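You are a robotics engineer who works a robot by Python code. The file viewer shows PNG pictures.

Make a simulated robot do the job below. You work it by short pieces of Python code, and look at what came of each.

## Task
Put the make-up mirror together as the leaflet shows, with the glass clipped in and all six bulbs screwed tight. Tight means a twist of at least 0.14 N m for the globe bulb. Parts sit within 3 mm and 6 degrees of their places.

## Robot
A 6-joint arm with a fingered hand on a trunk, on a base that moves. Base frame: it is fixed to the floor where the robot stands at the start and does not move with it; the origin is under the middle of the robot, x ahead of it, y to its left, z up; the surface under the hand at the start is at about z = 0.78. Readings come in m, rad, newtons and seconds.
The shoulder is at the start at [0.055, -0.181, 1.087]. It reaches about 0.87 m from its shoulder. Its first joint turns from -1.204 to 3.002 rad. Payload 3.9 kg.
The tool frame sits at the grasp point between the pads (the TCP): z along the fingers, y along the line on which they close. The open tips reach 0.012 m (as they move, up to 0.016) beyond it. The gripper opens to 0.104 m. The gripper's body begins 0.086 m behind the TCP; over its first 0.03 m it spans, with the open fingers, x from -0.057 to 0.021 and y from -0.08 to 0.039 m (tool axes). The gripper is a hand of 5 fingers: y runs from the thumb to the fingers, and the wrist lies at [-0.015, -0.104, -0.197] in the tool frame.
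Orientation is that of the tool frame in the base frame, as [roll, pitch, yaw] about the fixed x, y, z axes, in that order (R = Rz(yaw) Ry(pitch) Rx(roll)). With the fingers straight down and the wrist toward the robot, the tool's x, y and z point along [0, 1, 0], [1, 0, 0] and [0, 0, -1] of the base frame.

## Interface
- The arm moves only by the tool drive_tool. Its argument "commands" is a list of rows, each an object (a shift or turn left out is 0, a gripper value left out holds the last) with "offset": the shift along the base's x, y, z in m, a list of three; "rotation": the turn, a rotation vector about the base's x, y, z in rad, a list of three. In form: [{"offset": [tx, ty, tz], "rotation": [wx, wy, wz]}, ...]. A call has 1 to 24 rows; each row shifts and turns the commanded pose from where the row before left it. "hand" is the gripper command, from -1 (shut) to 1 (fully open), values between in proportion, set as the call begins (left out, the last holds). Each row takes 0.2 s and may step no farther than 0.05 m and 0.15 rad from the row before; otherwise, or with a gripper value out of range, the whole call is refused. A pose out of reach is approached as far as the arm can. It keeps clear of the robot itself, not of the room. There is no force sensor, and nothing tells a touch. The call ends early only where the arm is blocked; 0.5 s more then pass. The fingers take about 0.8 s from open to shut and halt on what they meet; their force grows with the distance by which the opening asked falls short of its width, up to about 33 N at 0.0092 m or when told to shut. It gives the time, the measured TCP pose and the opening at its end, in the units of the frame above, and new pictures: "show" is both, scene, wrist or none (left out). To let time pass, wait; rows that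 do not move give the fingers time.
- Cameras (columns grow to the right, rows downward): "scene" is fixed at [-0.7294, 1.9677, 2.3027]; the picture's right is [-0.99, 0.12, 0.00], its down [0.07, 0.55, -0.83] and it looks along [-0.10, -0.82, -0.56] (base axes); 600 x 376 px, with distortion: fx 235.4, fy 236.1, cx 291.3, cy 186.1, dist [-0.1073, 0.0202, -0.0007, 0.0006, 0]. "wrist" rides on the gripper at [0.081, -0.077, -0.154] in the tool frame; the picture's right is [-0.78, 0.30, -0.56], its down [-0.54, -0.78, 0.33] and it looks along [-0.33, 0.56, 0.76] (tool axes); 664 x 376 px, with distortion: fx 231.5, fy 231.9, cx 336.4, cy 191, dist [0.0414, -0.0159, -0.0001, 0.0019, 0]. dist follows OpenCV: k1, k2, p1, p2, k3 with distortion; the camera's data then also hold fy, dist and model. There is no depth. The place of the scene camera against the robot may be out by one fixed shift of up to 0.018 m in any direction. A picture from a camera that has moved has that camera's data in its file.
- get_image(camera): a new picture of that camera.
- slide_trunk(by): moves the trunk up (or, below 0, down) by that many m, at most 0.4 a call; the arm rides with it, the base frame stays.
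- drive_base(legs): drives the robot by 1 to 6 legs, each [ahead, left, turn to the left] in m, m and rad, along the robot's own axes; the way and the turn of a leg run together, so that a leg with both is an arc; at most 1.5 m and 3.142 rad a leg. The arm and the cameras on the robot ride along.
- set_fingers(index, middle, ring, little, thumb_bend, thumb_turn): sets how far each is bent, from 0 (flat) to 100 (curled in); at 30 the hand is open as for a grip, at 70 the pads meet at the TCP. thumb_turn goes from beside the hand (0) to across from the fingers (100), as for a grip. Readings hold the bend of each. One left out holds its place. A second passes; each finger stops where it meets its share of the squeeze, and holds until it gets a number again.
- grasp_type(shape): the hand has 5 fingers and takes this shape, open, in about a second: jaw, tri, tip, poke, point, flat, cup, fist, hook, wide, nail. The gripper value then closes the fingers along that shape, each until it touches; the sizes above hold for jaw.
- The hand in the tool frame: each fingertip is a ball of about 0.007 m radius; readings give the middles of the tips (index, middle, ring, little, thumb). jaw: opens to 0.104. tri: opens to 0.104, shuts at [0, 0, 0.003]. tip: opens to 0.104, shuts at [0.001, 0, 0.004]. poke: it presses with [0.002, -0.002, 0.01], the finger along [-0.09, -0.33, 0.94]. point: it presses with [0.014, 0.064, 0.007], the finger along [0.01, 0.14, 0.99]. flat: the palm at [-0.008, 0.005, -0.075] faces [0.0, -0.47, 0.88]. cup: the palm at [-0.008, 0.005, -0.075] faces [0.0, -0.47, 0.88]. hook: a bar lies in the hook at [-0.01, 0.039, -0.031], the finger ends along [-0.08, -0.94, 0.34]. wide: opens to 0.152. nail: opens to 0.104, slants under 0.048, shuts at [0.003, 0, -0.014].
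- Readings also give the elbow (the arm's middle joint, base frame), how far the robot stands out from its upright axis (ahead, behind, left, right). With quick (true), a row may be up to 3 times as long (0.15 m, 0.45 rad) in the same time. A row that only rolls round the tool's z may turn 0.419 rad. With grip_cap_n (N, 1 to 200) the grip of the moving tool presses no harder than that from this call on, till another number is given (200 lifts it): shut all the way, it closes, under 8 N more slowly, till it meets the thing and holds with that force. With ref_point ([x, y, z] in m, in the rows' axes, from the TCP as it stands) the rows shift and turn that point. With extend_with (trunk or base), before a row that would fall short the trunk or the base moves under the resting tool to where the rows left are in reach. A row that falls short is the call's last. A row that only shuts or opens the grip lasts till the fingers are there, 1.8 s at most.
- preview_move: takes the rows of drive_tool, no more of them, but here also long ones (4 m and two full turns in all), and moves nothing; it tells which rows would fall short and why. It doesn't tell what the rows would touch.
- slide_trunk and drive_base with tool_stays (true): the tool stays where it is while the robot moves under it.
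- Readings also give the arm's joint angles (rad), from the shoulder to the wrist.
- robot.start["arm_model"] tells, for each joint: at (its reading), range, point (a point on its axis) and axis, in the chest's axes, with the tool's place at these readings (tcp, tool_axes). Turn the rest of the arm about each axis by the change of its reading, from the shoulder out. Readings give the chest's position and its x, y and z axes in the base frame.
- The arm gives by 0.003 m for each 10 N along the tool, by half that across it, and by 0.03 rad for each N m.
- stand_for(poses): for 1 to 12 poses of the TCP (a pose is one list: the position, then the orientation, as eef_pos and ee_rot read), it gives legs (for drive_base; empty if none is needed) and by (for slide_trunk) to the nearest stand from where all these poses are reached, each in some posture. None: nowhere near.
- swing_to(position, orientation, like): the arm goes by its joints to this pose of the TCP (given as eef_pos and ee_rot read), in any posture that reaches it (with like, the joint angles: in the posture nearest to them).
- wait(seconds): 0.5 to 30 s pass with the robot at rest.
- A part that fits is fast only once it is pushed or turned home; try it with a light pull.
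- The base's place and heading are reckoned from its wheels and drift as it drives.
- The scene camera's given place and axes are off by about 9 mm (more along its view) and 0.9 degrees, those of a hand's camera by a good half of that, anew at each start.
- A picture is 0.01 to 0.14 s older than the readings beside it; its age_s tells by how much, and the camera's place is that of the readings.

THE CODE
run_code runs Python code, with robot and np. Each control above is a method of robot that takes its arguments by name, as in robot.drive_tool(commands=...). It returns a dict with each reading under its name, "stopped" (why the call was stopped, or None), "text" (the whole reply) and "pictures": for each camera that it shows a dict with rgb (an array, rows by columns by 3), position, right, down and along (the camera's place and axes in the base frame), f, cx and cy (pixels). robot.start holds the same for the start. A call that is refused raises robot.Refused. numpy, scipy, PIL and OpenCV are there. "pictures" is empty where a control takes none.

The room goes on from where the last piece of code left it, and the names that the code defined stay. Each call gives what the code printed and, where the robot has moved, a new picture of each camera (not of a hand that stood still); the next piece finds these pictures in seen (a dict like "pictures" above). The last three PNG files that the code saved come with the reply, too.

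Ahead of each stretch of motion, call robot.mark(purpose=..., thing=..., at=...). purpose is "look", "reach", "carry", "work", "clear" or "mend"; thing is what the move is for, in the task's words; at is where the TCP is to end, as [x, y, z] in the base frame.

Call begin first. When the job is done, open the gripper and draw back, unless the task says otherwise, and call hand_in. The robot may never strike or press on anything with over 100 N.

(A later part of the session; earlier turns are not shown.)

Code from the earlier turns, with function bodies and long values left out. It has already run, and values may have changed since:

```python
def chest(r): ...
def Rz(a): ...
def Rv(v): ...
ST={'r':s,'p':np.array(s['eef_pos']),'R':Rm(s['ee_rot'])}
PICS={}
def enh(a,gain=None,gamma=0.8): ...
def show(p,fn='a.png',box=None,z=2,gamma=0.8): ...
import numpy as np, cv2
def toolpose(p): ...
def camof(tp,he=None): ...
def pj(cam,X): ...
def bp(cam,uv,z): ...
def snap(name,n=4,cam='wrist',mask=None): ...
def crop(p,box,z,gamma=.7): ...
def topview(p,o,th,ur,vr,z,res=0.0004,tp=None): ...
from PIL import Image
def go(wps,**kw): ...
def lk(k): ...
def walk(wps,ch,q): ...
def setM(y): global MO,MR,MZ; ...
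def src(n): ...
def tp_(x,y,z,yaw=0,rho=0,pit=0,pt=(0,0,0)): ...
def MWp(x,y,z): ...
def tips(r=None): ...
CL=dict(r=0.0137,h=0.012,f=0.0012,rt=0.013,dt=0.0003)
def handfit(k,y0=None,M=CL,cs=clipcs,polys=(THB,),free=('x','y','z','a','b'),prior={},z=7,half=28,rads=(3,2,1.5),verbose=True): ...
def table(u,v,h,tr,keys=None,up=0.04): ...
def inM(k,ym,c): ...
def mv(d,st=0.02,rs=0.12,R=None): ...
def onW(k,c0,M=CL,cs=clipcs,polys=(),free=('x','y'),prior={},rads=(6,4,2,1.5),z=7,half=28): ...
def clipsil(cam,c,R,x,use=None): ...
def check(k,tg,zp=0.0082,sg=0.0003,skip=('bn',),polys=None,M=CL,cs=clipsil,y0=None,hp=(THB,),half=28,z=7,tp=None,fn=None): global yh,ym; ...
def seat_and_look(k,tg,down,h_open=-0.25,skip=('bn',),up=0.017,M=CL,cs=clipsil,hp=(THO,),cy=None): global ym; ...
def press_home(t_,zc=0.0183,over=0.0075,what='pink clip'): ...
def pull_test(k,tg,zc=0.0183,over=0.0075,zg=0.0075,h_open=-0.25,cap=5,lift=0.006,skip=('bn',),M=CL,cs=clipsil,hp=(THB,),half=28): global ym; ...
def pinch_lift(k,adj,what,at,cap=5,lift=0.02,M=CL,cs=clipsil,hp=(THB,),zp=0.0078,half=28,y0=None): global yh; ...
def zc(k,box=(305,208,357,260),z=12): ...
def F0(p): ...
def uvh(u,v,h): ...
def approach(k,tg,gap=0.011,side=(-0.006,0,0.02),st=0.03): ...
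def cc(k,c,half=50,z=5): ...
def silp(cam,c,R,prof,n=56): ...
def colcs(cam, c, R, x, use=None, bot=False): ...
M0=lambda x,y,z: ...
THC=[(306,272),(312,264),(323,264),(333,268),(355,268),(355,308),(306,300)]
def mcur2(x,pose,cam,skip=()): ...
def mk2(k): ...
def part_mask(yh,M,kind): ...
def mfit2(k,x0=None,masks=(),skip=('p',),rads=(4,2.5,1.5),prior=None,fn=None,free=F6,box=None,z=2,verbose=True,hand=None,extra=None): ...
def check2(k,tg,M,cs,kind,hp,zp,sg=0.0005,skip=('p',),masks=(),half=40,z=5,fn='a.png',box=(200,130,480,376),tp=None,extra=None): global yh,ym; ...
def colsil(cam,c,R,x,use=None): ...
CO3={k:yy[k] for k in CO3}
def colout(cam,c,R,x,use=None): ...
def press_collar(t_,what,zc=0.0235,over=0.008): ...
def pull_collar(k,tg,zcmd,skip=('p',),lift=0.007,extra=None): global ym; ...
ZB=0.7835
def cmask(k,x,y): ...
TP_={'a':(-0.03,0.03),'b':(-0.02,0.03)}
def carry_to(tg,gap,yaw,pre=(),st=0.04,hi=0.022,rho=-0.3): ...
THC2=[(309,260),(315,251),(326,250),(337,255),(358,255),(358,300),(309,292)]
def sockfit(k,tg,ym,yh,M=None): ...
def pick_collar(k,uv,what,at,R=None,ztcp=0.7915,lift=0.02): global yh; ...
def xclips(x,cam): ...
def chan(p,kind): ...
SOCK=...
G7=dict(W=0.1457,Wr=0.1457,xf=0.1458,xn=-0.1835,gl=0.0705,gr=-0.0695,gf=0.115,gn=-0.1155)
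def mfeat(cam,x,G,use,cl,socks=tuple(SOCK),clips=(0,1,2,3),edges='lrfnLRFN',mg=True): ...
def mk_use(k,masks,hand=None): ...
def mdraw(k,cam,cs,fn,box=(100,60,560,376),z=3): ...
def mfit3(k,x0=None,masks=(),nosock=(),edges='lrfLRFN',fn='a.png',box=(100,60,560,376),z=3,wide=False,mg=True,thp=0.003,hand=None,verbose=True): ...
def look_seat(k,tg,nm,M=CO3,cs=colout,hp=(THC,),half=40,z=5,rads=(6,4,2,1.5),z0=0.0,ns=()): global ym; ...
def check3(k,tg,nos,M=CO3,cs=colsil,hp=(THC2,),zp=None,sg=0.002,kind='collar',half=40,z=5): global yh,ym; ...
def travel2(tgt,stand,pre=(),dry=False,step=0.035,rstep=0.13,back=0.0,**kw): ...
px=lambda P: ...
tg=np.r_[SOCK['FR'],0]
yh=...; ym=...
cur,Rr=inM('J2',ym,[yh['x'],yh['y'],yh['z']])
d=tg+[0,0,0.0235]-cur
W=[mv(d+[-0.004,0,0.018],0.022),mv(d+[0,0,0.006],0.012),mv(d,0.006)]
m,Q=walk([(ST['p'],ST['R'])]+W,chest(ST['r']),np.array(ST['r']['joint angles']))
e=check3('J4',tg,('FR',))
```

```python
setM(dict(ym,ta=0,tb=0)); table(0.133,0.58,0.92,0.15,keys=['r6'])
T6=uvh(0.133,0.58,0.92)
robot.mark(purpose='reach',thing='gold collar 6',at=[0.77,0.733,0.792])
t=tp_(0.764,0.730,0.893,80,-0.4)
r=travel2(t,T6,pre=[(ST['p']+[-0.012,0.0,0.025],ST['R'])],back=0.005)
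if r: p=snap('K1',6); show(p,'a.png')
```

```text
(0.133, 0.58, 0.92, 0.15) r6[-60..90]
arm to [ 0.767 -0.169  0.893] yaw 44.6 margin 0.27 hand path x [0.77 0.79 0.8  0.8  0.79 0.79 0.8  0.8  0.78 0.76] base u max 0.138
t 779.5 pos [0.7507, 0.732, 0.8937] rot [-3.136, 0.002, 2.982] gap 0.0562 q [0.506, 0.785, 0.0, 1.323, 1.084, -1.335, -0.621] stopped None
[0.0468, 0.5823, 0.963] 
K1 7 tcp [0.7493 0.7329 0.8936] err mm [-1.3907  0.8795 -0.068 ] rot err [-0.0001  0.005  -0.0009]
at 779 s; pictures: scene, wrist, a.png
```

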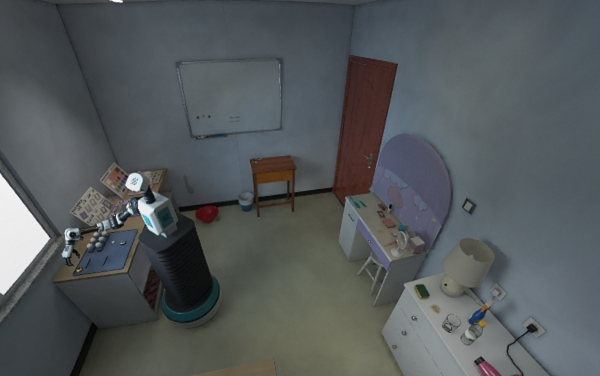

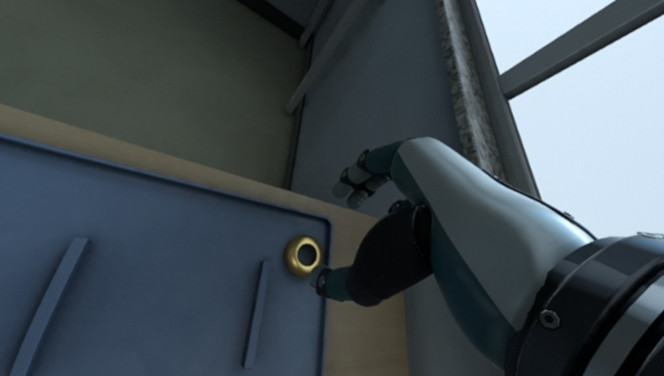

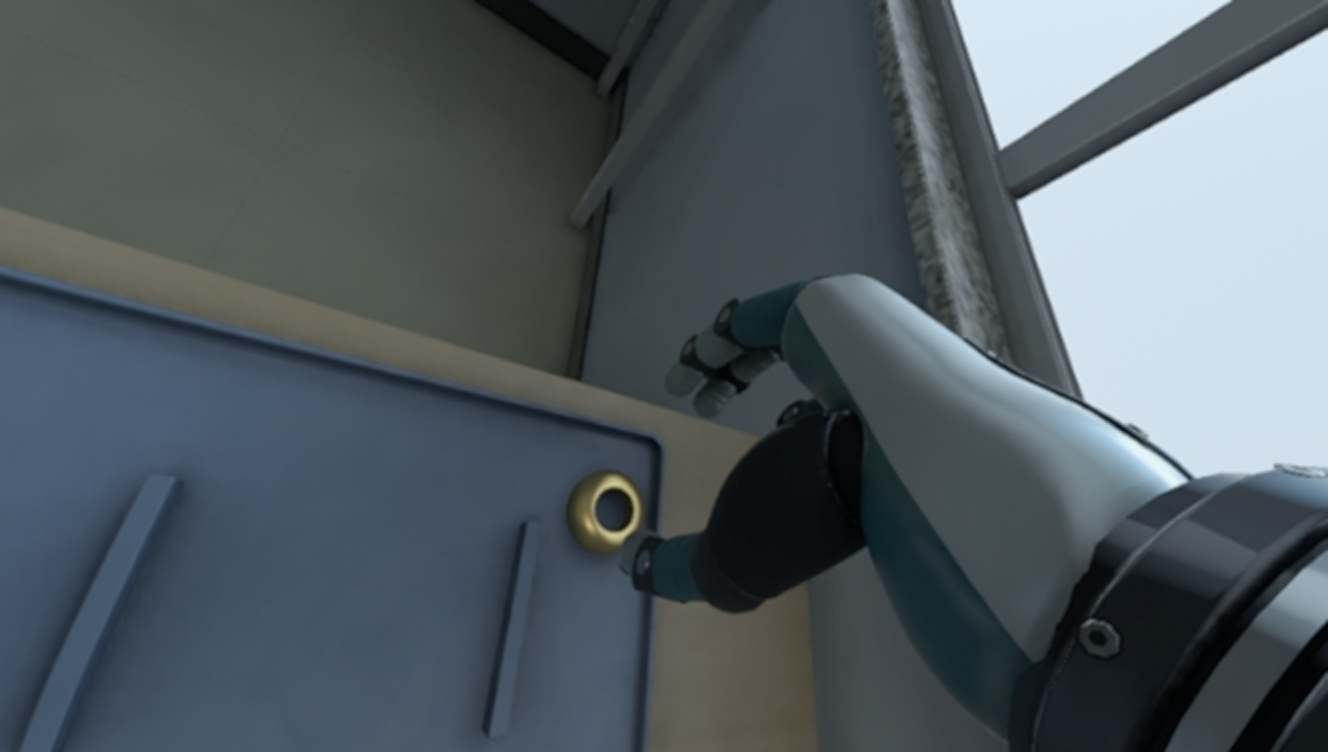

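```python
cam=camof(toolpose(PICS['K1']))
c6=onW('K1',bp(cam,[(302,256)],ZB+0.007)[0]-[0,0,0.007],M=CO3,cs=colout,polys=(THC,),half=36,z=5); print(c6); tips()
ur=(0.71,0.83); vr=(0.68,0.80); res=0.0002; ims=[]
for zz,yaw in ((0.0,80),(0.008,80),(0.008,88)):
    a=enh(topview(PICS['K1'],(0,0),0,ur,vr,ZB+zz,res=res),gamma=.7).copy()
    px=lambda P:(int((vr[1]-P[1])/res),int((ur[1]-P[0])/res)); R=tp_(0,0,0,yaw,0)[1]
    for f in ([0.0093,0.0347-0.001,0],[-0.009,0.0347-0.001,0],[0.0003,-0.036-0.001,0]): cv2.circle(a,px(c6+R@f),int(0.007/res),(255,0,0),1)
    cv2.circle(a,px(c6),int(0.024/res),(0,255,0),1); ims.append(a)
Image.fromarray(np.hstack(ims)).save('a.png')
for yaw in (80,85,88):
    W=[tp_(c6[0],c6[1],0.82,yaw,-0.4),tp_(c6[0],c6[1],0.79,yaw,-0.4)]; print(yaw,walk([(ST['p'],ST['R'])]+W,chest(ST['r']),np.array(ST['r']['joint angles']))[0].min())
```

```text
n 57 med 0.272 x=3.31(0.08) y=2.02(0.12)
[0.7729 0.7302 0.7835]
tips [[9.0, 35.4, 4.0], [-9.6, 36.0, 4.2], [0.4, -36.0, 2.4]] z [0.8895 0.8893 0.8915]
80 0.24056197810555344
85 0.17033689269045046
88 0.0958112554498595
at 779 s; pictures: a.png
```

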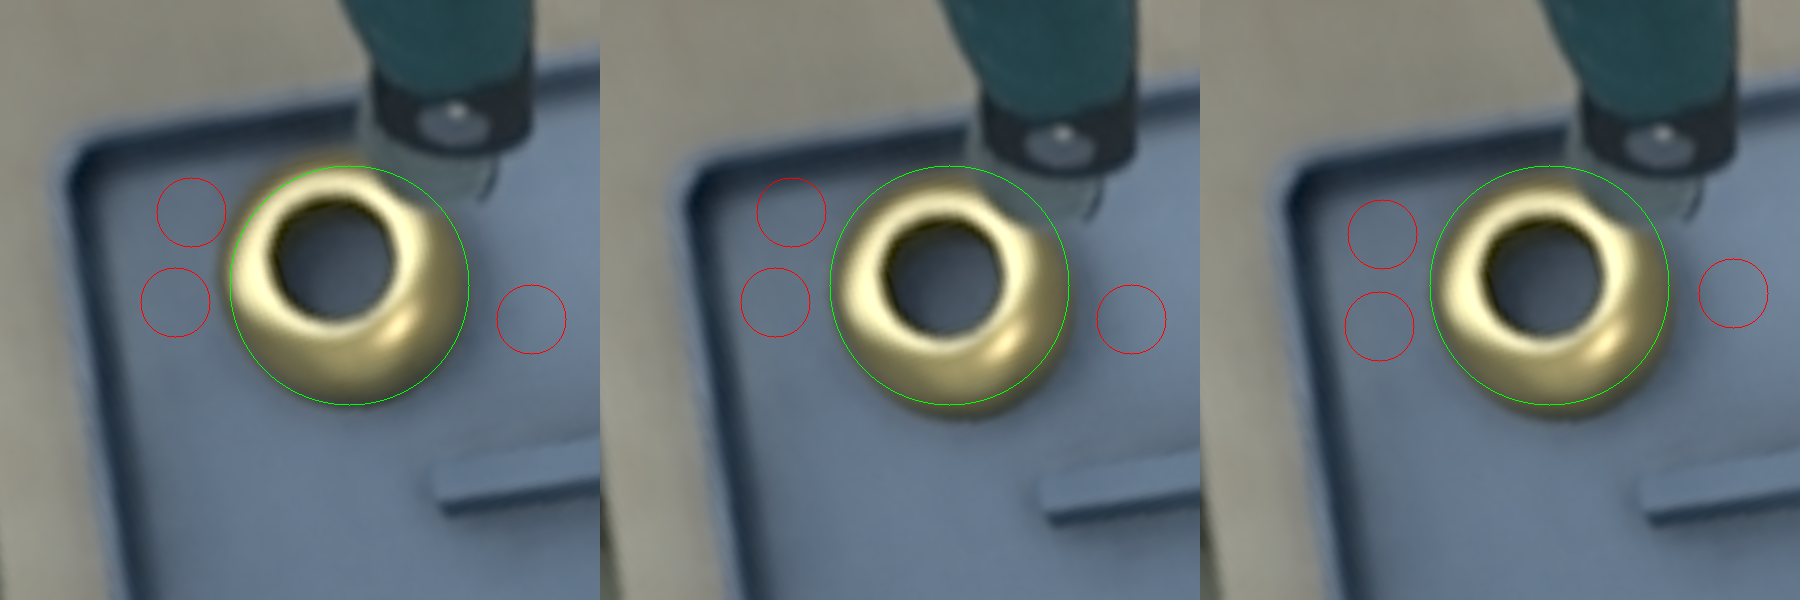

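```python
pick_collar('K1',(302,256),'gold collar 6',MWp(*SOCK['NR'],0.012),R=tp_(0,0,0,86,-0.4)[1],ztcp=0.791)
```

```text
n 57 med 0.272 x=3.31(0.08) y=2.02(0.12)
[0.7729 0.7302 0.7835]
t 781.3 pos [0.7756, 0.7279, 0.7953] rot [-3.14, 0.006, 3.076] gap 0.0563 q [0.761, 0.644, 0.0, 0.688, 1.04, -1.215, -1.145] stopped None
  err mm [ 1.4 -0.5  4.2] rad [ 0.005 -0.006  0.004]
tips [[8.5, 35.9, 3.6], [-8.2, 34.6, 3.2], [-0.3, -37.3, 2.8]] z [0.7916 0.7921 0.7926]
K1d 7 tcp [0.7742 0.7284 0.796 ] err mm [ 0.0132 -0.0046  4.9274] rot err [ 0.0083 -0.0022  0.0017]
n 68 med 0.139 x=1.59(0.15) y=1.61(0.15) z=11.47(0.30) a=-21.14(6.40) b=-15.00(7.67)
tips [[8.8, 29.1, 4.4], [-8.7, 23.5, 3.9], [-1.1, -32.8, 3.0]] z [0.7917 0.7923 0.7931]
t 783.5 pos [0.7745, 0.728, 0.8107] rot [-3.136, 0.0, 3.075] gap 0.0384 q [0.702, 0.667, 0.0, 0.822, 1.049, -1.257, -1.056] stopped None
  err mm [ 1.2 -0.4 -0.4] rad [ 0.001 -0.     0.003]
tips [[9.0, 25.1, 5.3], [-8.3, 23.2, 4.3], [-0.2, -31.5, 2.4]] z [0.8053 0.8063 0.8085]
K1l 7 tcp [0.772  0.7264 0.8106] err mm [-1.2775 -2.065  -0.4247] rot err [0.0003 0.0036 0.0009]
n 64 med 0.113 x=2.90(0.15) y=-4.33(0.19) z=11.78(0.34) a=3.16(5.82) b=-1.68(6.52)
at 784 s; pictures: scene, wrist, a.png
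```

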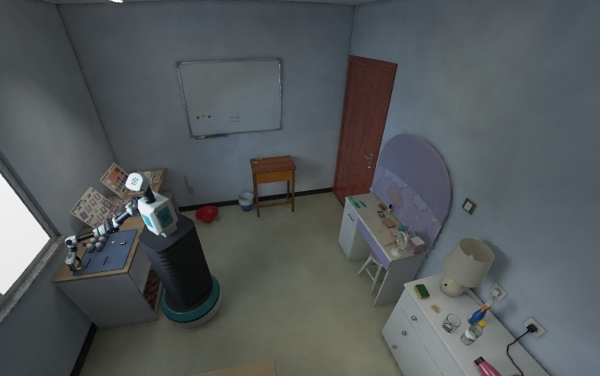

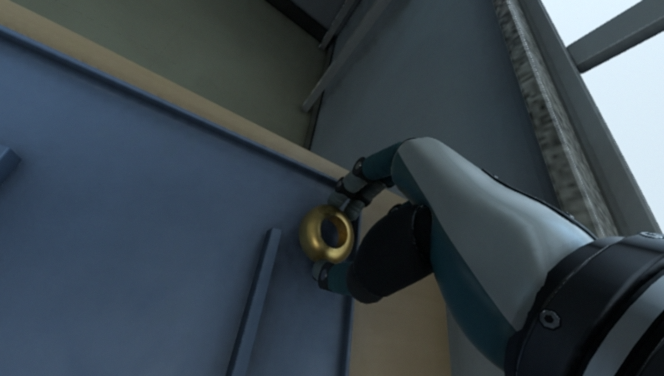

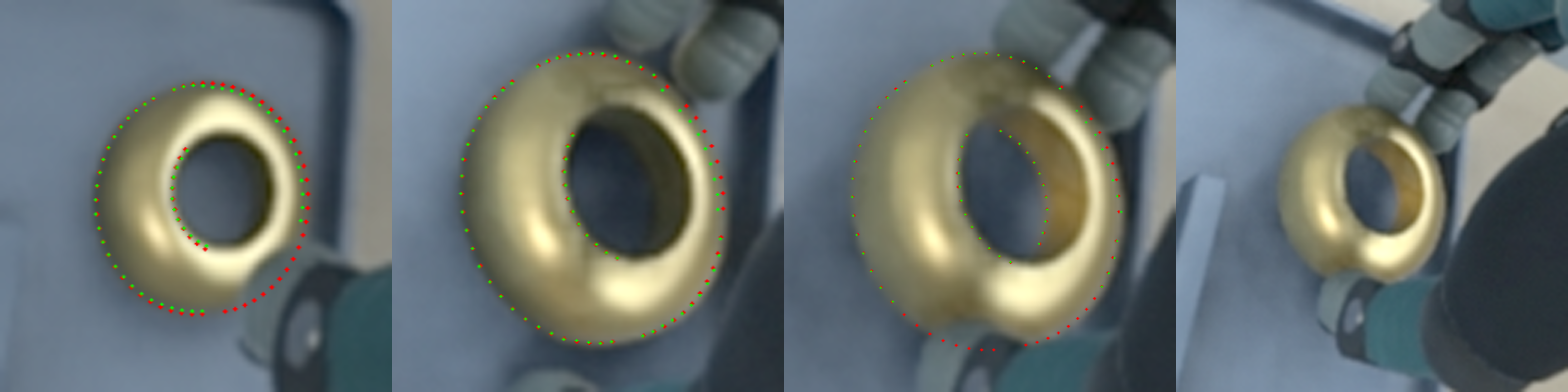

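```python
for st in [(0.0,0.25,0.2),(0.0,0.3,0.1),(0.05,0.3,0.2),(0.05,0.25,0.4),(0.1,0.25,0.3),(0.1,0.3,0.2),(0.1,0.2,0.5),(0.13,0.25,0.3),(0.13,0.2,0.4),(0.13,0.3,0.1),(0.05,0.35,0.1),(0.1,0.35,0.0)]: table(*st,0.15,keys=['mag','knob','pM','pK','sNR'])
```

```text
(0.0, 0.25, 0.2, 0.15) mag[-] knob[-] pM[-120..80] pK[-110..60] sNR[-70..20]
(0.0, 0.3, 0.1, 0.15) mag[-] knob[-] pM[-100..60] pK[-90..40] sNR[-40..-10]
(0.05, 0.3, 0.2, 0.15) mag[-] knob[-] pM[-100..90] pK[-120..70] sNR[-90..20]
(0.05, 0.25, 0.4, 0.15) mag[-] knob[80..90] pM[-80..-30,60..110] pK[-90..-50,60..80] sNR[-110..-20,0..0,20..50]
(0.1, 0.25, 0.3, 0.15) mag[-] knob[-] pM[-70..-20,60..110] pK[-80..-40,60..110] sNR[-120..0,20..60]
(0.1, 0.3, 0.2, 0.15) mag[-] knob[-] pM[-90..10,30..100] pK[-100..-20,30..90] sNR[-110..20,40..40]
(0.1, 0.2, 0.5, 0.15) mag[-] knob[90..120] pM[-60..-50,110..120] pK[110..120] sNR[-90..-70,70..100]
(0.13, 0.25, 0.3, 0.15) mag[-] knob[-] pM[-70..-60,-40..-30,80..120] pK[-80..-80,-60..-60,80..110] sNR[-100..-40,40..60,80..80]
(0.13, 0.2, 0.4, 0.15) mag[-] knob[-] pM[-60..-50,-30..-30,100..120] pK[-70..-60,100..120] sNR[-80..-60,70..80,100..100]
(0.13, 0.3, 0.1, 0.15) mag[-] knob[-] pM[-90..90] pK[-100..90] sNR[-120..50]
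(0.05, 0.35, 0.1, 0.15) mag[-] knob[-] pM[-120..60] pK[-110..40] sNR[-60..0]
(0.1, 0.35, 0.0, 0.15) mag[-] knob[-] pM[-120..80] pK[-120..50] sNR[-80..10]
at 784 s; pictures: none, as the robot has not moved
```

```python
tg=np.r_[SOCK['NR'],0]; P=MWp(-0.10,-0.105,0)
for st in [(0.03,0.12,0.35),(0.05,0.15,0.35),(0.06,0.12,0.3),(0.0,0.1,0.3),(0.07,0.2,0.25)]:
    table(*st,0.15,keys=['pM','pK','sNR']); travel2(tp_(P[0],P[1],0.89,40,-0.3),uvh(*st),pre=[(ST['p']+[-0.003,0.0,0.04],ST['R'],0.02)],dry=True)
```

```text
(0.03, 0.12, 0.35, 0.15) pM[-80..110] pK[-80..110] sNR[-120..70]
arm to [0.722 0.698 0.89 ] yaw 73.4 margin 0.24 hand path x [0.72 0.73 0.73 0.72 0.71 0.71 0.7  0.69 0.67 0.64] base u max 0.126
NOT MOVED
(0.05, 0.15, 0.35, 0.15) pM[-70..110] pK[-80..10,50..110] sNR[-100..80]
arm to [0.727 0.662 0.89 ] yaw 73.4 margin 0.24 hand path x [0.73 0.73 0.73 0.73 0.71 0.71 0.7  0.69 0.67 0.64] base u max 0.126
NOT MOVED
(0.06, 0.12, 0.3, 0.15) pM[-80..110] pK[-80..10,30..110] sNR[-100..90]
arm to [0.694 0.71  0.89 ] yaw 76.3 margin 0.24 hand path x [0.69 0.71 0.71 0.71 0.7  0.7  0.7  0.69 0.67 0.64] base u max 0.126
NOT MOVED
(0.0, 0.1, 0.3, 0.15) pM[-90..100] pK[-90..90] sNR[-100..70]
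arm to [0.724 0.766 0.89 ] yaw 76.3 margin 0.24 hand path x [0.72 0.74 0.74 0.73 0.72 0.72 0.71 0.7  0.67 0.64] base u max 0.126
NOT MOVED
(0.07, 0.2, 0.25, 0.15) pM[-80..100] pK[-80..100] sNR[-120..60]
arm to [0.738 0.681 0.89 ] yaw 79.1 margin 0.24 hand path x [0.74 0.75 0.75 0.74 0.73 0.73 0.72 0.7  0.67 0.64] base u max 0.126
NOT MOVED
at 784 s; pictures: none, as the robot has not moved
```

```python
SN=uvh(0.03,0.12,0.35)
r=travel2(tp_(P[0],P[1],0.89,42,-0.3),SN,pre=[(ST['p']+[-0.008,-0.003,0.04],ST['R'],0.02)],step=0.025)
if r:
    p=snap('K2',8); yh=handfit('K2',yh,M=CO3,cs=colsil,polys=(THC2,),prior={'z':(0.013,0.001),**TP_},half=40,z=5); pm=part_mask(yh,CO3,'collar'); tips()
    ym=mfit3('K2',masks=[pm],wide=True,nosock=(),box=(0,0,664,376),z=2)
```

```text
arm to [0.722 0.698 0.89 ] yaw 75.4 margin 0.24 hand path x [0.72 0.73 0.73 0.72 0.71 0.71 0.7  0.69 0.67 0.64] base u max 0.126
t 789.6 pos [0.6416, -0.1427, 0.8918] rot [-3.138, -0.001, 2.308] gap 0.0382 q [0.222, 0.962, 0.0, 1.581, 1.187, -1.161, -0.375] stopped None
[0.0146, 0.1314, 0.381] 
K2 9 tcp [ 0.6403 -0.1423  0.8908] err mm [-1.3196  0.3613 -1.0305] rot err [ 0.0029  0.0038 -0.0001]
n 62 med 0.105 x=2.26(0.18) y=-3.87(0.22) z=13.22(0.40) a=-43.99(7.65) b=-33.00(6.62)
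tips [[9.0, 25.1, 4.1], [-7.9, 22.9, 3.0], [0.2, -31.9, 1.8]] z [0.8876 0.8887 0.8901]
n 254 med 0.178 ox=726.25(0.06) oy=-35.64(0.06) oz=800.65(0.10) th=137.56(0.38) ta=-0.98(0.90) tb=1.39(0.57)
at 790 s; pictures: scene, wrist, a.png
```

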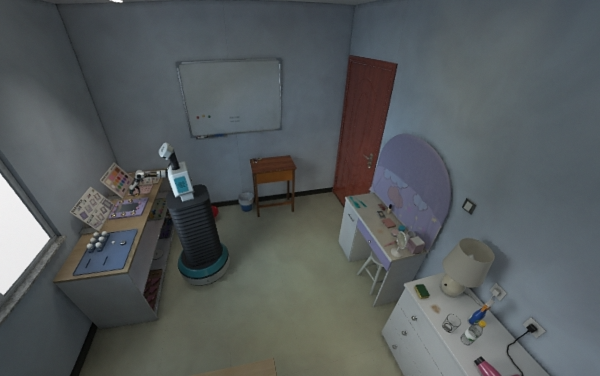

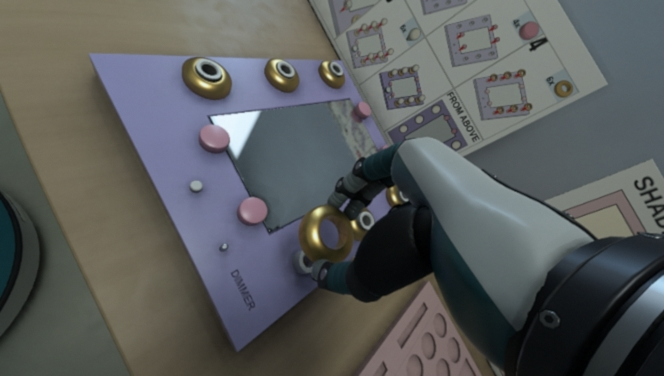

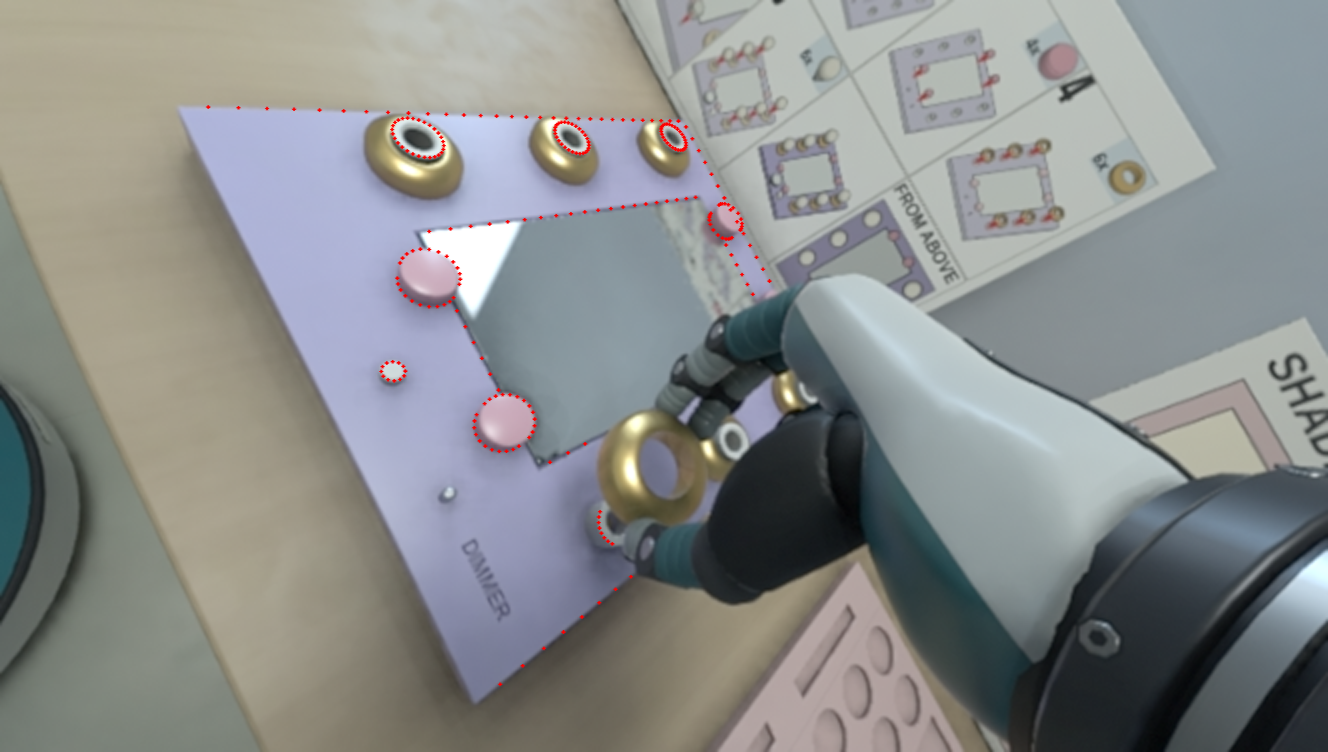

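```python
setM(dict(ym,ta=0,tb=0))
cur,Rr=inM('K2',ym,[yh['x'],yh['y'],yh['z']]); d=tg+[0,0,0.0235]-cur; print(d)
W=[mv(d+[0,0.002,0.018],0.02),mv(d+[0,0,0.006],0.012),mv(d,0.006)]
m,Q=walk([(ST['p'],ST['R'])]+W,chest(ST['r']),np.array(ST['r']['joint angles'])); print(m.min())
if m.min()>0.02:
    r=go(W,smooth=1); tips(); e=check3('K3',tg,('NR',))
```

```text
[ 0.006  -0.0203 -0.0532]
0.5290643948380144
t 791.2 pos [0.6511, -0.1643, 0.8396] rot [-3.14, -0.001, 2.308] gap 0.0382 q [0.272, 0.867, 0.0, 1.381, 1.166, -1.126, -0.559] stopped None
  err mm [ 0.8 -2.3  1. ] rad [ 0.001 -0.001 -0.   ]
tips [[9.0, 25.1, 4.1], [-7.9, 22.9, 3.0], [0.2, -31.9, 1.8]] z [0.8355 0.8366 0.8379]
K3 9 tcp [ 0.6509 -0.1637  0.8378] err mm [ 0.5874 -1.6946 -0.8417] rot err [ 0.0049  0.0028 -0.0012]
n 65 med 0.088 x=2.48(0.18) y=-4.18(0.21) z=12.75(0.39) a=-41.66(6.81) b=-35.40(6.53)
n 240 med 0.249 ox=727.06(0.05) oy=-35.83(0.06) oz=801.20(0.08) th=136.30(0.34) ta=-2.13(0.99) tb=0.30(0.58)
part - target mm [ 0.72 -2.07 23.54] tilt deg [-2.8 -0. ] tcp z over frame 36.3
at 791 s; pictures: scene, wrist, a.png, b.png
```

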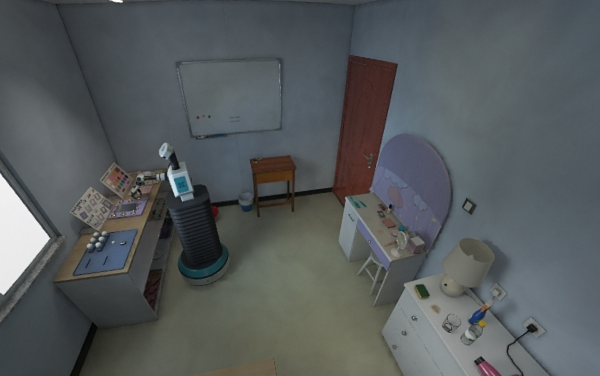

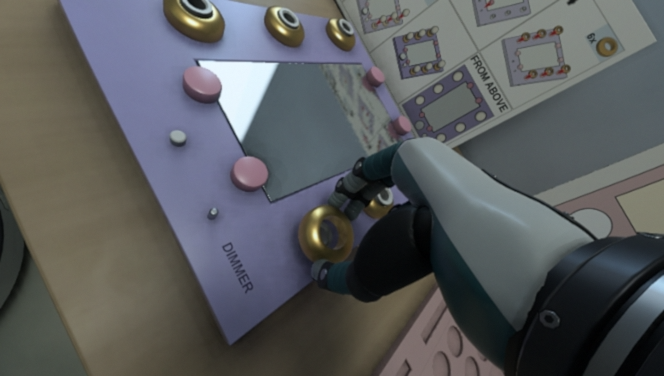

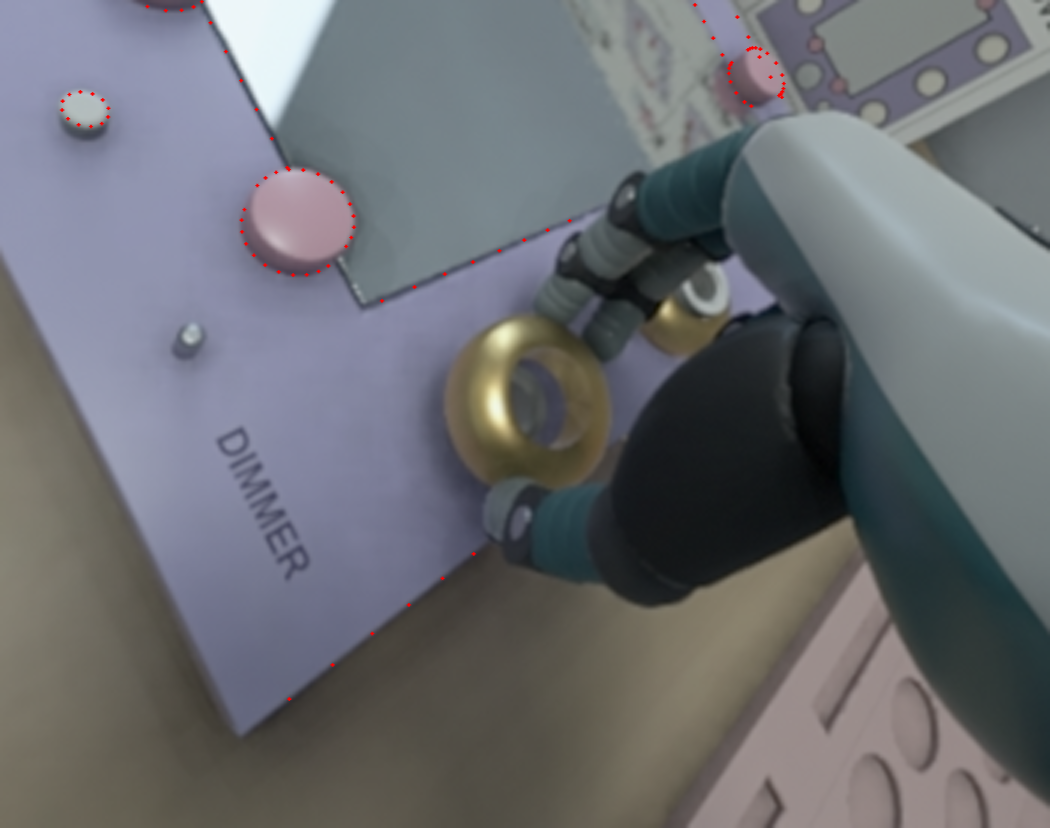

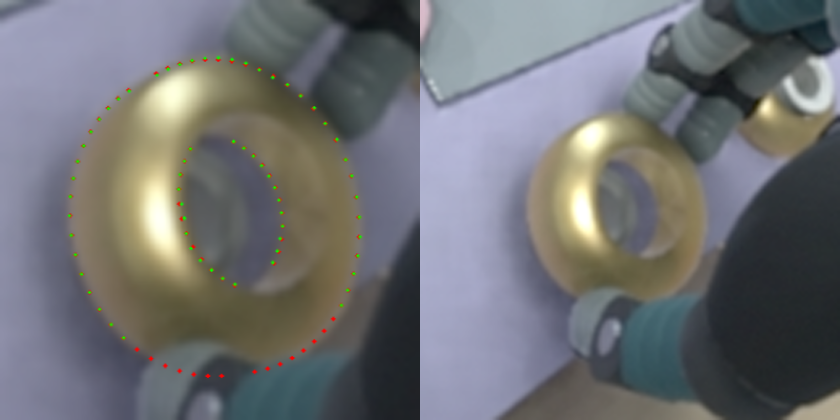

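```python
r=go([mv([-e[0],-e[1],-0.002],0.004),mv([-e[0],-e[1],-0.0205],0.003)]); tips()
e=check3('K4',tg,('NR',))
```

```text
t 793.2 pos [0.649, -0.1597, 0.8191] rot [-3.14, -0.001, 2.308] gap 0.0393 q [0.267, 0.833, 0.0, 1.354, 1.143, -1.103, -0.585] stopped None
  err mm [-0.3  0.3  1. ] rad [ 0.001 -0.001 -0.   ]
tips [[9.0, 25.1, 4.1], [-8.8, 22.8, 2.8], [-1.7, -31.5, 3.0]] z [0.815  0.8163 0.8161]
K4 9 tcp [ 0.6478 -0.16    0.8185] err mm [-1.5136 -0.0043  0.3508] rot err [ 0.0042  0.0048 -0.0008]
n 53 med 0.08 x=1.54(0.22) y=-4.05(0.28) z=12.37(0.48) a=-29.77(8.68) b=-50.94(8.14)
n 207 med 0.249 ox=726.18(0.05) oy=-35.58(0.06) oz=801.61(0.07) th=136.44(0.36) ta=-4.00(1.01) tb=1.40(0.57)
part - target mm [-0.4   0.92  3.88] tilt deg [-2.7  1. ] tcp z over frame 16.2
at 793 s; pictures: scene, wrist, a.png, b.png
```

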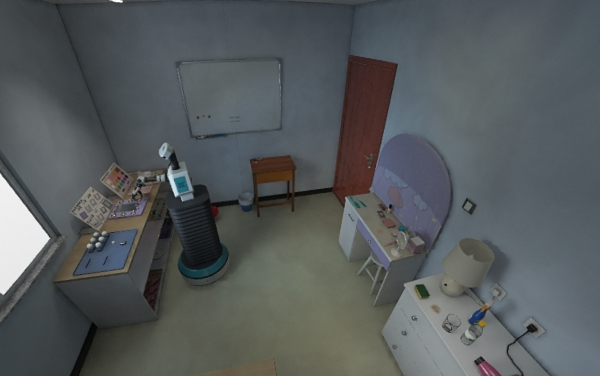

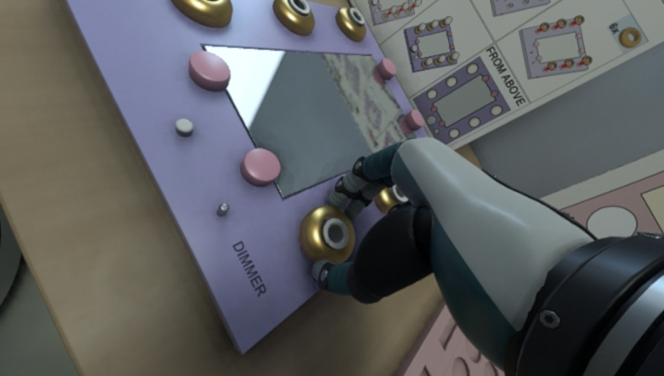

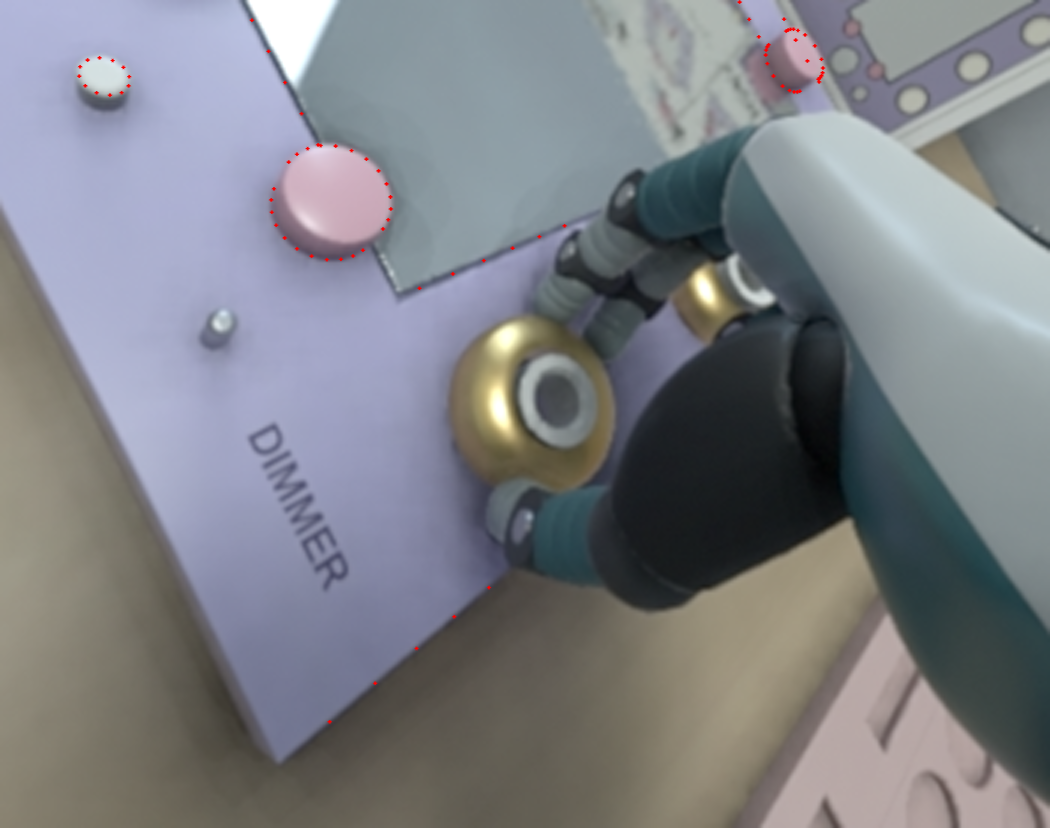

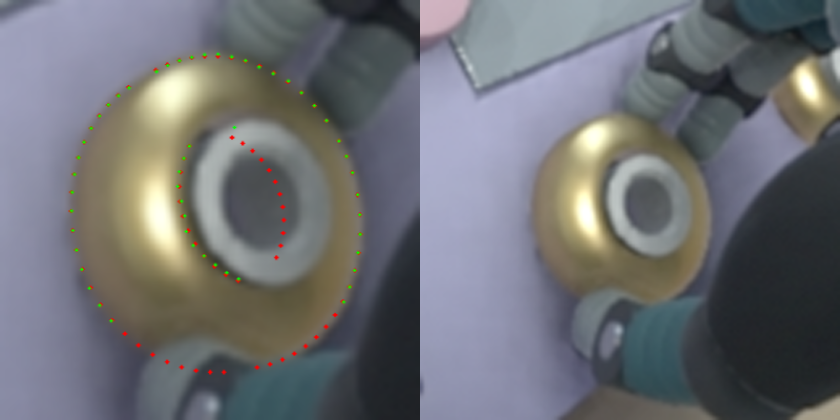

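```python
r=go([mv([0,0,-0.0025],0.003)],quiet=True)
robot.mark(purpose='clear',thing='gold collar 6',at=[round(float(v),3) for v in ST['p']+[0,0,0.025]])
r=go([mv([0,0,0]),mv([0,0,0.001]),mv([-0.001,-0.001,0.009],0.008),mv([-0.002,-0.001,0.025],0.016)],hand=0.19,grip_cap_n=30)
t=look_seat('K5',tg,False,ns=('NR',)); show(PICS['K5'],'a.png',box=(130,80,420,330),z=4)
```

```text
t 796.6 pos [0.6483, -0.1616, 0.841] rot [-3.14, -0.001, 2.308] gap 0.0603 q [0.251, 0.88, 0.0, 1.412, 1.171, -1.119, -0.534] stopped None
  err mm [ 0.8 -0.3  0.4] rad [ 0.001 -0.001 -0.   ]
K5 9 tcp [ 0.6461 -0.1605  0.8419] err mm [-1.3954  0.8238  1.3036] rot err [ 0.0058  0.0024 -0.0006]
n 242 med 0.247 ox=725.80(0.06) oy=-35.04(0.06) oz=802.48(0.08) th=136.05(0.35) ta=-2.30(0.89) tb=0.84(0.57)
n 62 med 0.087 x=-0.07(0.24) y=0.79(0.07) z=-0.03(0.40) a=-26.79(9.79) b=-47.08(7.27)
tcp - target [ 2.4  1.  39.1]
at 797 s; pictures: scene, wrist, b.png, a.png
```

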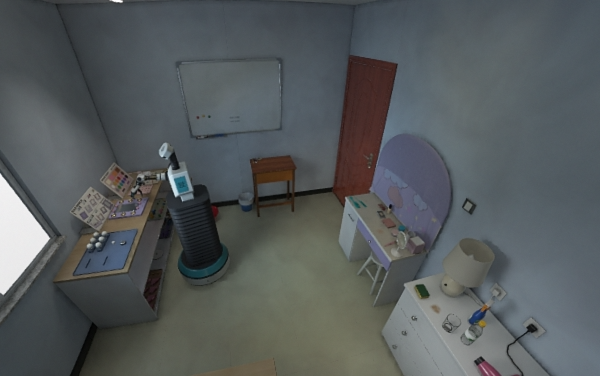

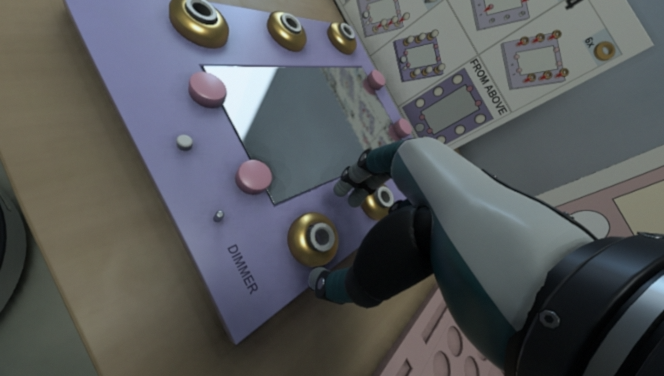

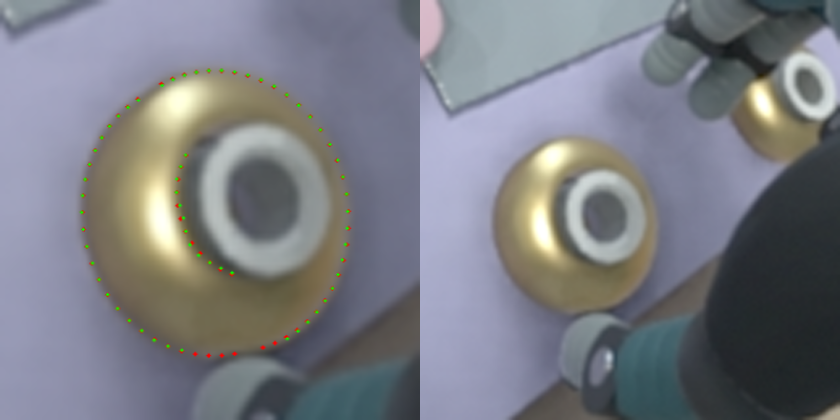

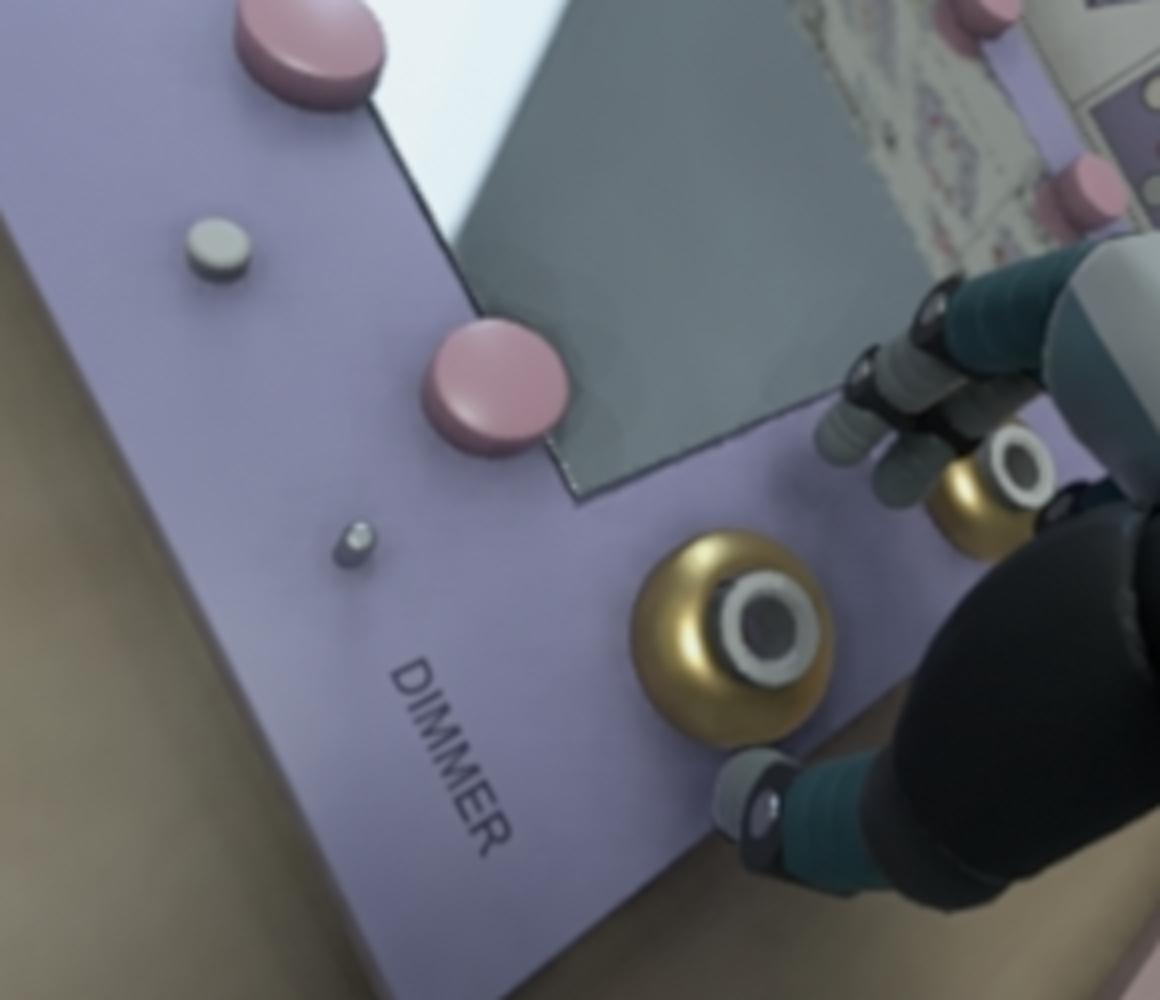

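```python
setM(dict(ym,ta=0,tb=0)); YM={}
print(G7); src('mfeat'); src('clipsil'); src('clipcs'); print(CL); src('arc3'); src('ofit')
ims=[];ims2=[]
for k in ['K2','K3','K4','K5']:
    YM[k]=y=mfit3(k,fn=None,nosock=('NR',)); cam=camof(toolpose(PICS[k])); Rm_=Rv([y['ta'],y['tb'],0])@Rz(y['th']); o=np.array([y['ox'],y['oy'],y['oz']])
    for (c,r_,h,L) in (((-0.1617,-0.0616),0.0027,0.0114,ims),((-0.1586,0),0.0047,0.007,ims2)):
        ph=np.linspace(0,2*np.pi,16,endpoint=False); X=np.vstack([np.c_[c[0]+r_*np.cos(ph),c[1]+r_*np.sin(ph),np.full(16,z)] for z in (0,h)]); uv=pj(cam,X@Rm_.T+o); m=uv.mean(0).round().astype(int)
        a=crop(PICS[k],(m[0]-16,m[1]-16,m[0]+16,m[1]+16),12,.7).copy()
        for q in uv: cv2.circle(a,tuple(((q-m+16+.5)*12).astype(int)),1,(255,0,0),-1)
        L.append(a)
Image.fromarray(np.vstack([np.hstack(ims),np.hstack(ims2)])).save('a.png')
```

```text
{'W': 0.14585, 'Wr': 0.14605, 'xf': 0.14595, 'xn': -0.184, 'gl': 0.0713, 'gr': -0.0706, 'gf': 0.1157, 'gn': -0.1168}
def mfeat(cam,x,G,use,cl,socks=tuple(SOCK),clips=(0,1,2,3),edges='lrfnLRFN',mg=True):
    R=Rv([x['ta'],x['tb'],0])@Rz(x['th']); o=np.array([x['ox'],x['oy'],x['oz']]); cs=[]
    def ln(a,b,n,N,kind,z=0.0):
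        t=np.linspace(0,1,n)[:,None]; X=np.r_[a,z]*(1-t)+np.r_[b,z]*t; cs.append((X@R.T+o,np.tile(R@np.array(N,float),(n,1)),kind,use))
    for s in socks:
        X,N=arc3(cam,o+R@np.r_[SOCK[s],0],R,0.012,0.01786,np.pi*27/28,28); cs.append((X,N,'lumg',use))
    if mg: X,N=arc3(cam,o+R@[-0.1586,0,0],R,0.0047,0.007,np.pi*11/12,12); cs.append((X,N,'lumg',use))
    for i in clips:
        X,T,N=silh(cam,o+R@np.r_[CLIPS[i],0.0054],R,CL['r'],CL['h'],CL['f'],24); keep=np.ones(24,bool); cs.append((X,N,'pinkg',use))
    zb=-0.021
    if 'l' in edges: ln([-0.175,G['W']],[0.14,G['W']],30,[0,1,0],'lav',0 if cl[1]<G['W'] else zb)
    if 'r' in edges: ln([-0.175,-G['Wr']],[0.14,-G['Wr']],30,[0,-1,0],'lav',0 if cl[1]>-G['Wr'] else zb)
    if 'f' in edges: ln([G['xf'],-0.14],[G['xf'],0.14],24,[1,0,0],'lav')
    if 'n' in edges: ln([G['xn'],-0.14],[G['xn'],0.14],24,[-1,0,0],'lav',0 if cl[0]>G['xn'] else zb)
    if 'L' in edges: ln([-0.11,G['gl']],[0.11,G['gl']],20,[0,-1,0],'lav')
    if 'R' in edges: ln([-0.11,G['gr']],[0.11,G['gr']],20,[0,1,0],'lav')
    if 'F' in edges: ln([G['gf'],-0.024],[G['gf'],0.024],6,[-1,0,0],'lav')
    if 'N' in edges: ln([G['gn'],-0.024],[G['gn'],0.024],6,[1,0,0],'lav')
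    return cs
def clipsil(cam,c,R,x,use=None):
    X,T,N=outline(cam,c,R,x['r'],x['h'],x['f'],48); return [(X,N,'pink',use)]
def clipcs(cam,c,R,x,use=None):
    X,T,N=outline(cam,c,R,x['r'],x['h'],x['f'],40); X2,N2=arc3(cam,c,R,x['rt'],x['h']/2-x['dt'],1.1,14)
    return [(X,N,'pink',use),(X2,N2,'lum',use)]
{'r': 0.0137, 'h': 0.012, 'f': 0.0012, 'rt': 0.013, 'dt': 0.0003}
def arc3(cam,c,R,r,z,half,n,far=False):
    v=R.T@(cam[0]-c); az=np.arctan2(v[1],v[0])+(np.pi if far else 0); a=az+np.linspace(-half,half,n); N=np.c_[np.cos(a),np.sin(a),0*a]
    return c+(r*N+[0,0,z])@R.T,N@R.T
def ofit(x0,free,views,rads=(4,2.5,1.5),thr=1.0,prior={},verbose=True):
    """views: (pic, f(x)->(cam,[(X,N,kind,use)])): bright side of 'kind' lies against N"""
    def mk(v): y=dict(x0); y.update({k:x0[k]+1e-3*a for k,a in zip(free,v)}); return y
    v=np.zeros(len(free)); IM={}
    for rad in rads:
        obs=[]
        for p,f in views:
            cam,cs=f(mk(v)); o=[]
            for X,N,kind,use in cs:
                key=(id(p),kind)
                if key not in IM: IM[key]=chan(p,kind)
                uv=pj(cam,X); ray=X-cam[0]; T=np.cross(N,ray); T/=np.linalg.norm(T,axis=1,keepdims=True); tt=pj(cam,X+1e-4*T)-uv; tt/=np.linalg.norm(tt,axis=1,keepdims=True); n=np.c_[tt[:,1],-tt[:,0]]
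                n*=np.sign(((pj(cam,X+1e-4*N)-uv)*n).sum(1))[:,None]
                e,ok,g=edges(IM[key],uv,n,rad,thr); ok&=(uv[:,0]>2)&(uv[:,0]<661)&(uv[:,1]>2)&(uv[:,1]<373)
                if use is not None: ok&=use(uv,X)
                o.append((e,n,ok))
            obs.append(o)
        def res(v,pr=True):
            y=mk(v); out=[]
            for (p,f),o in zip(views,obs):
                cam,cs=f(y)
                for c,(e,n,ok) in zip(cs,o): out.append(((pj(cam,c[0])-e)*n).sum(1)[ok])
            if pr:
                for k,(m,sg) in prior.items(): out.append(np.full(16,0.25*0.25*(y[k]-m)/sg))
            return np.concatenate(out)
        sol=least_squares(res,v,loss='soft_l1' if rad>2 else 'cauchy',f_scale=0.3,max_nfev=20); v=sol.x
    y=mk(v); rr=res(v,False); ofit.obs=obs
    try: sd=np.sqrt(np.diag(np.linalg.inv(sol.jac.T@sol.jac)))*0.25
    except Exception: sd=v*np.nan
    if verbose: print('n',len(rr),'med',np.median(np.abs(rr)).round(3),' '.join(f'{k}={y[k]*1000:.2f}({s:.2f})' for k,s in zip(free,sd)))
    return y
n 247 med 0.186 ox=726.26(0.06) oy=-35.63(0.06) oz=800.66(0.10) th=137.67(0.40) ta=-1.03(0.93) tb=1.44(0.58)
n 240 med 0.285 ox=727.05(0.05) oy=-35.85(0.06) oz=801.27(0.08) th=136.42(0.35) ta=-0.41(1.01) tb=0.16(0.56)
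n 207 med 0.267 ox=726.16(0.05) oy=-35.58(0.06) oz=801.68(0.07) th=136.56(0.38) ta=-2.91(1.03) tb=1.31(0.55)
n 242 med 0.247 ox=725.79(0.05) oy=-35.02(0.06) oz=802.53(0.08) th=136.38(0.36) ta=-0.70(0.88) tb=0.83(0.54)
at 797 s; pictures: a.png
```

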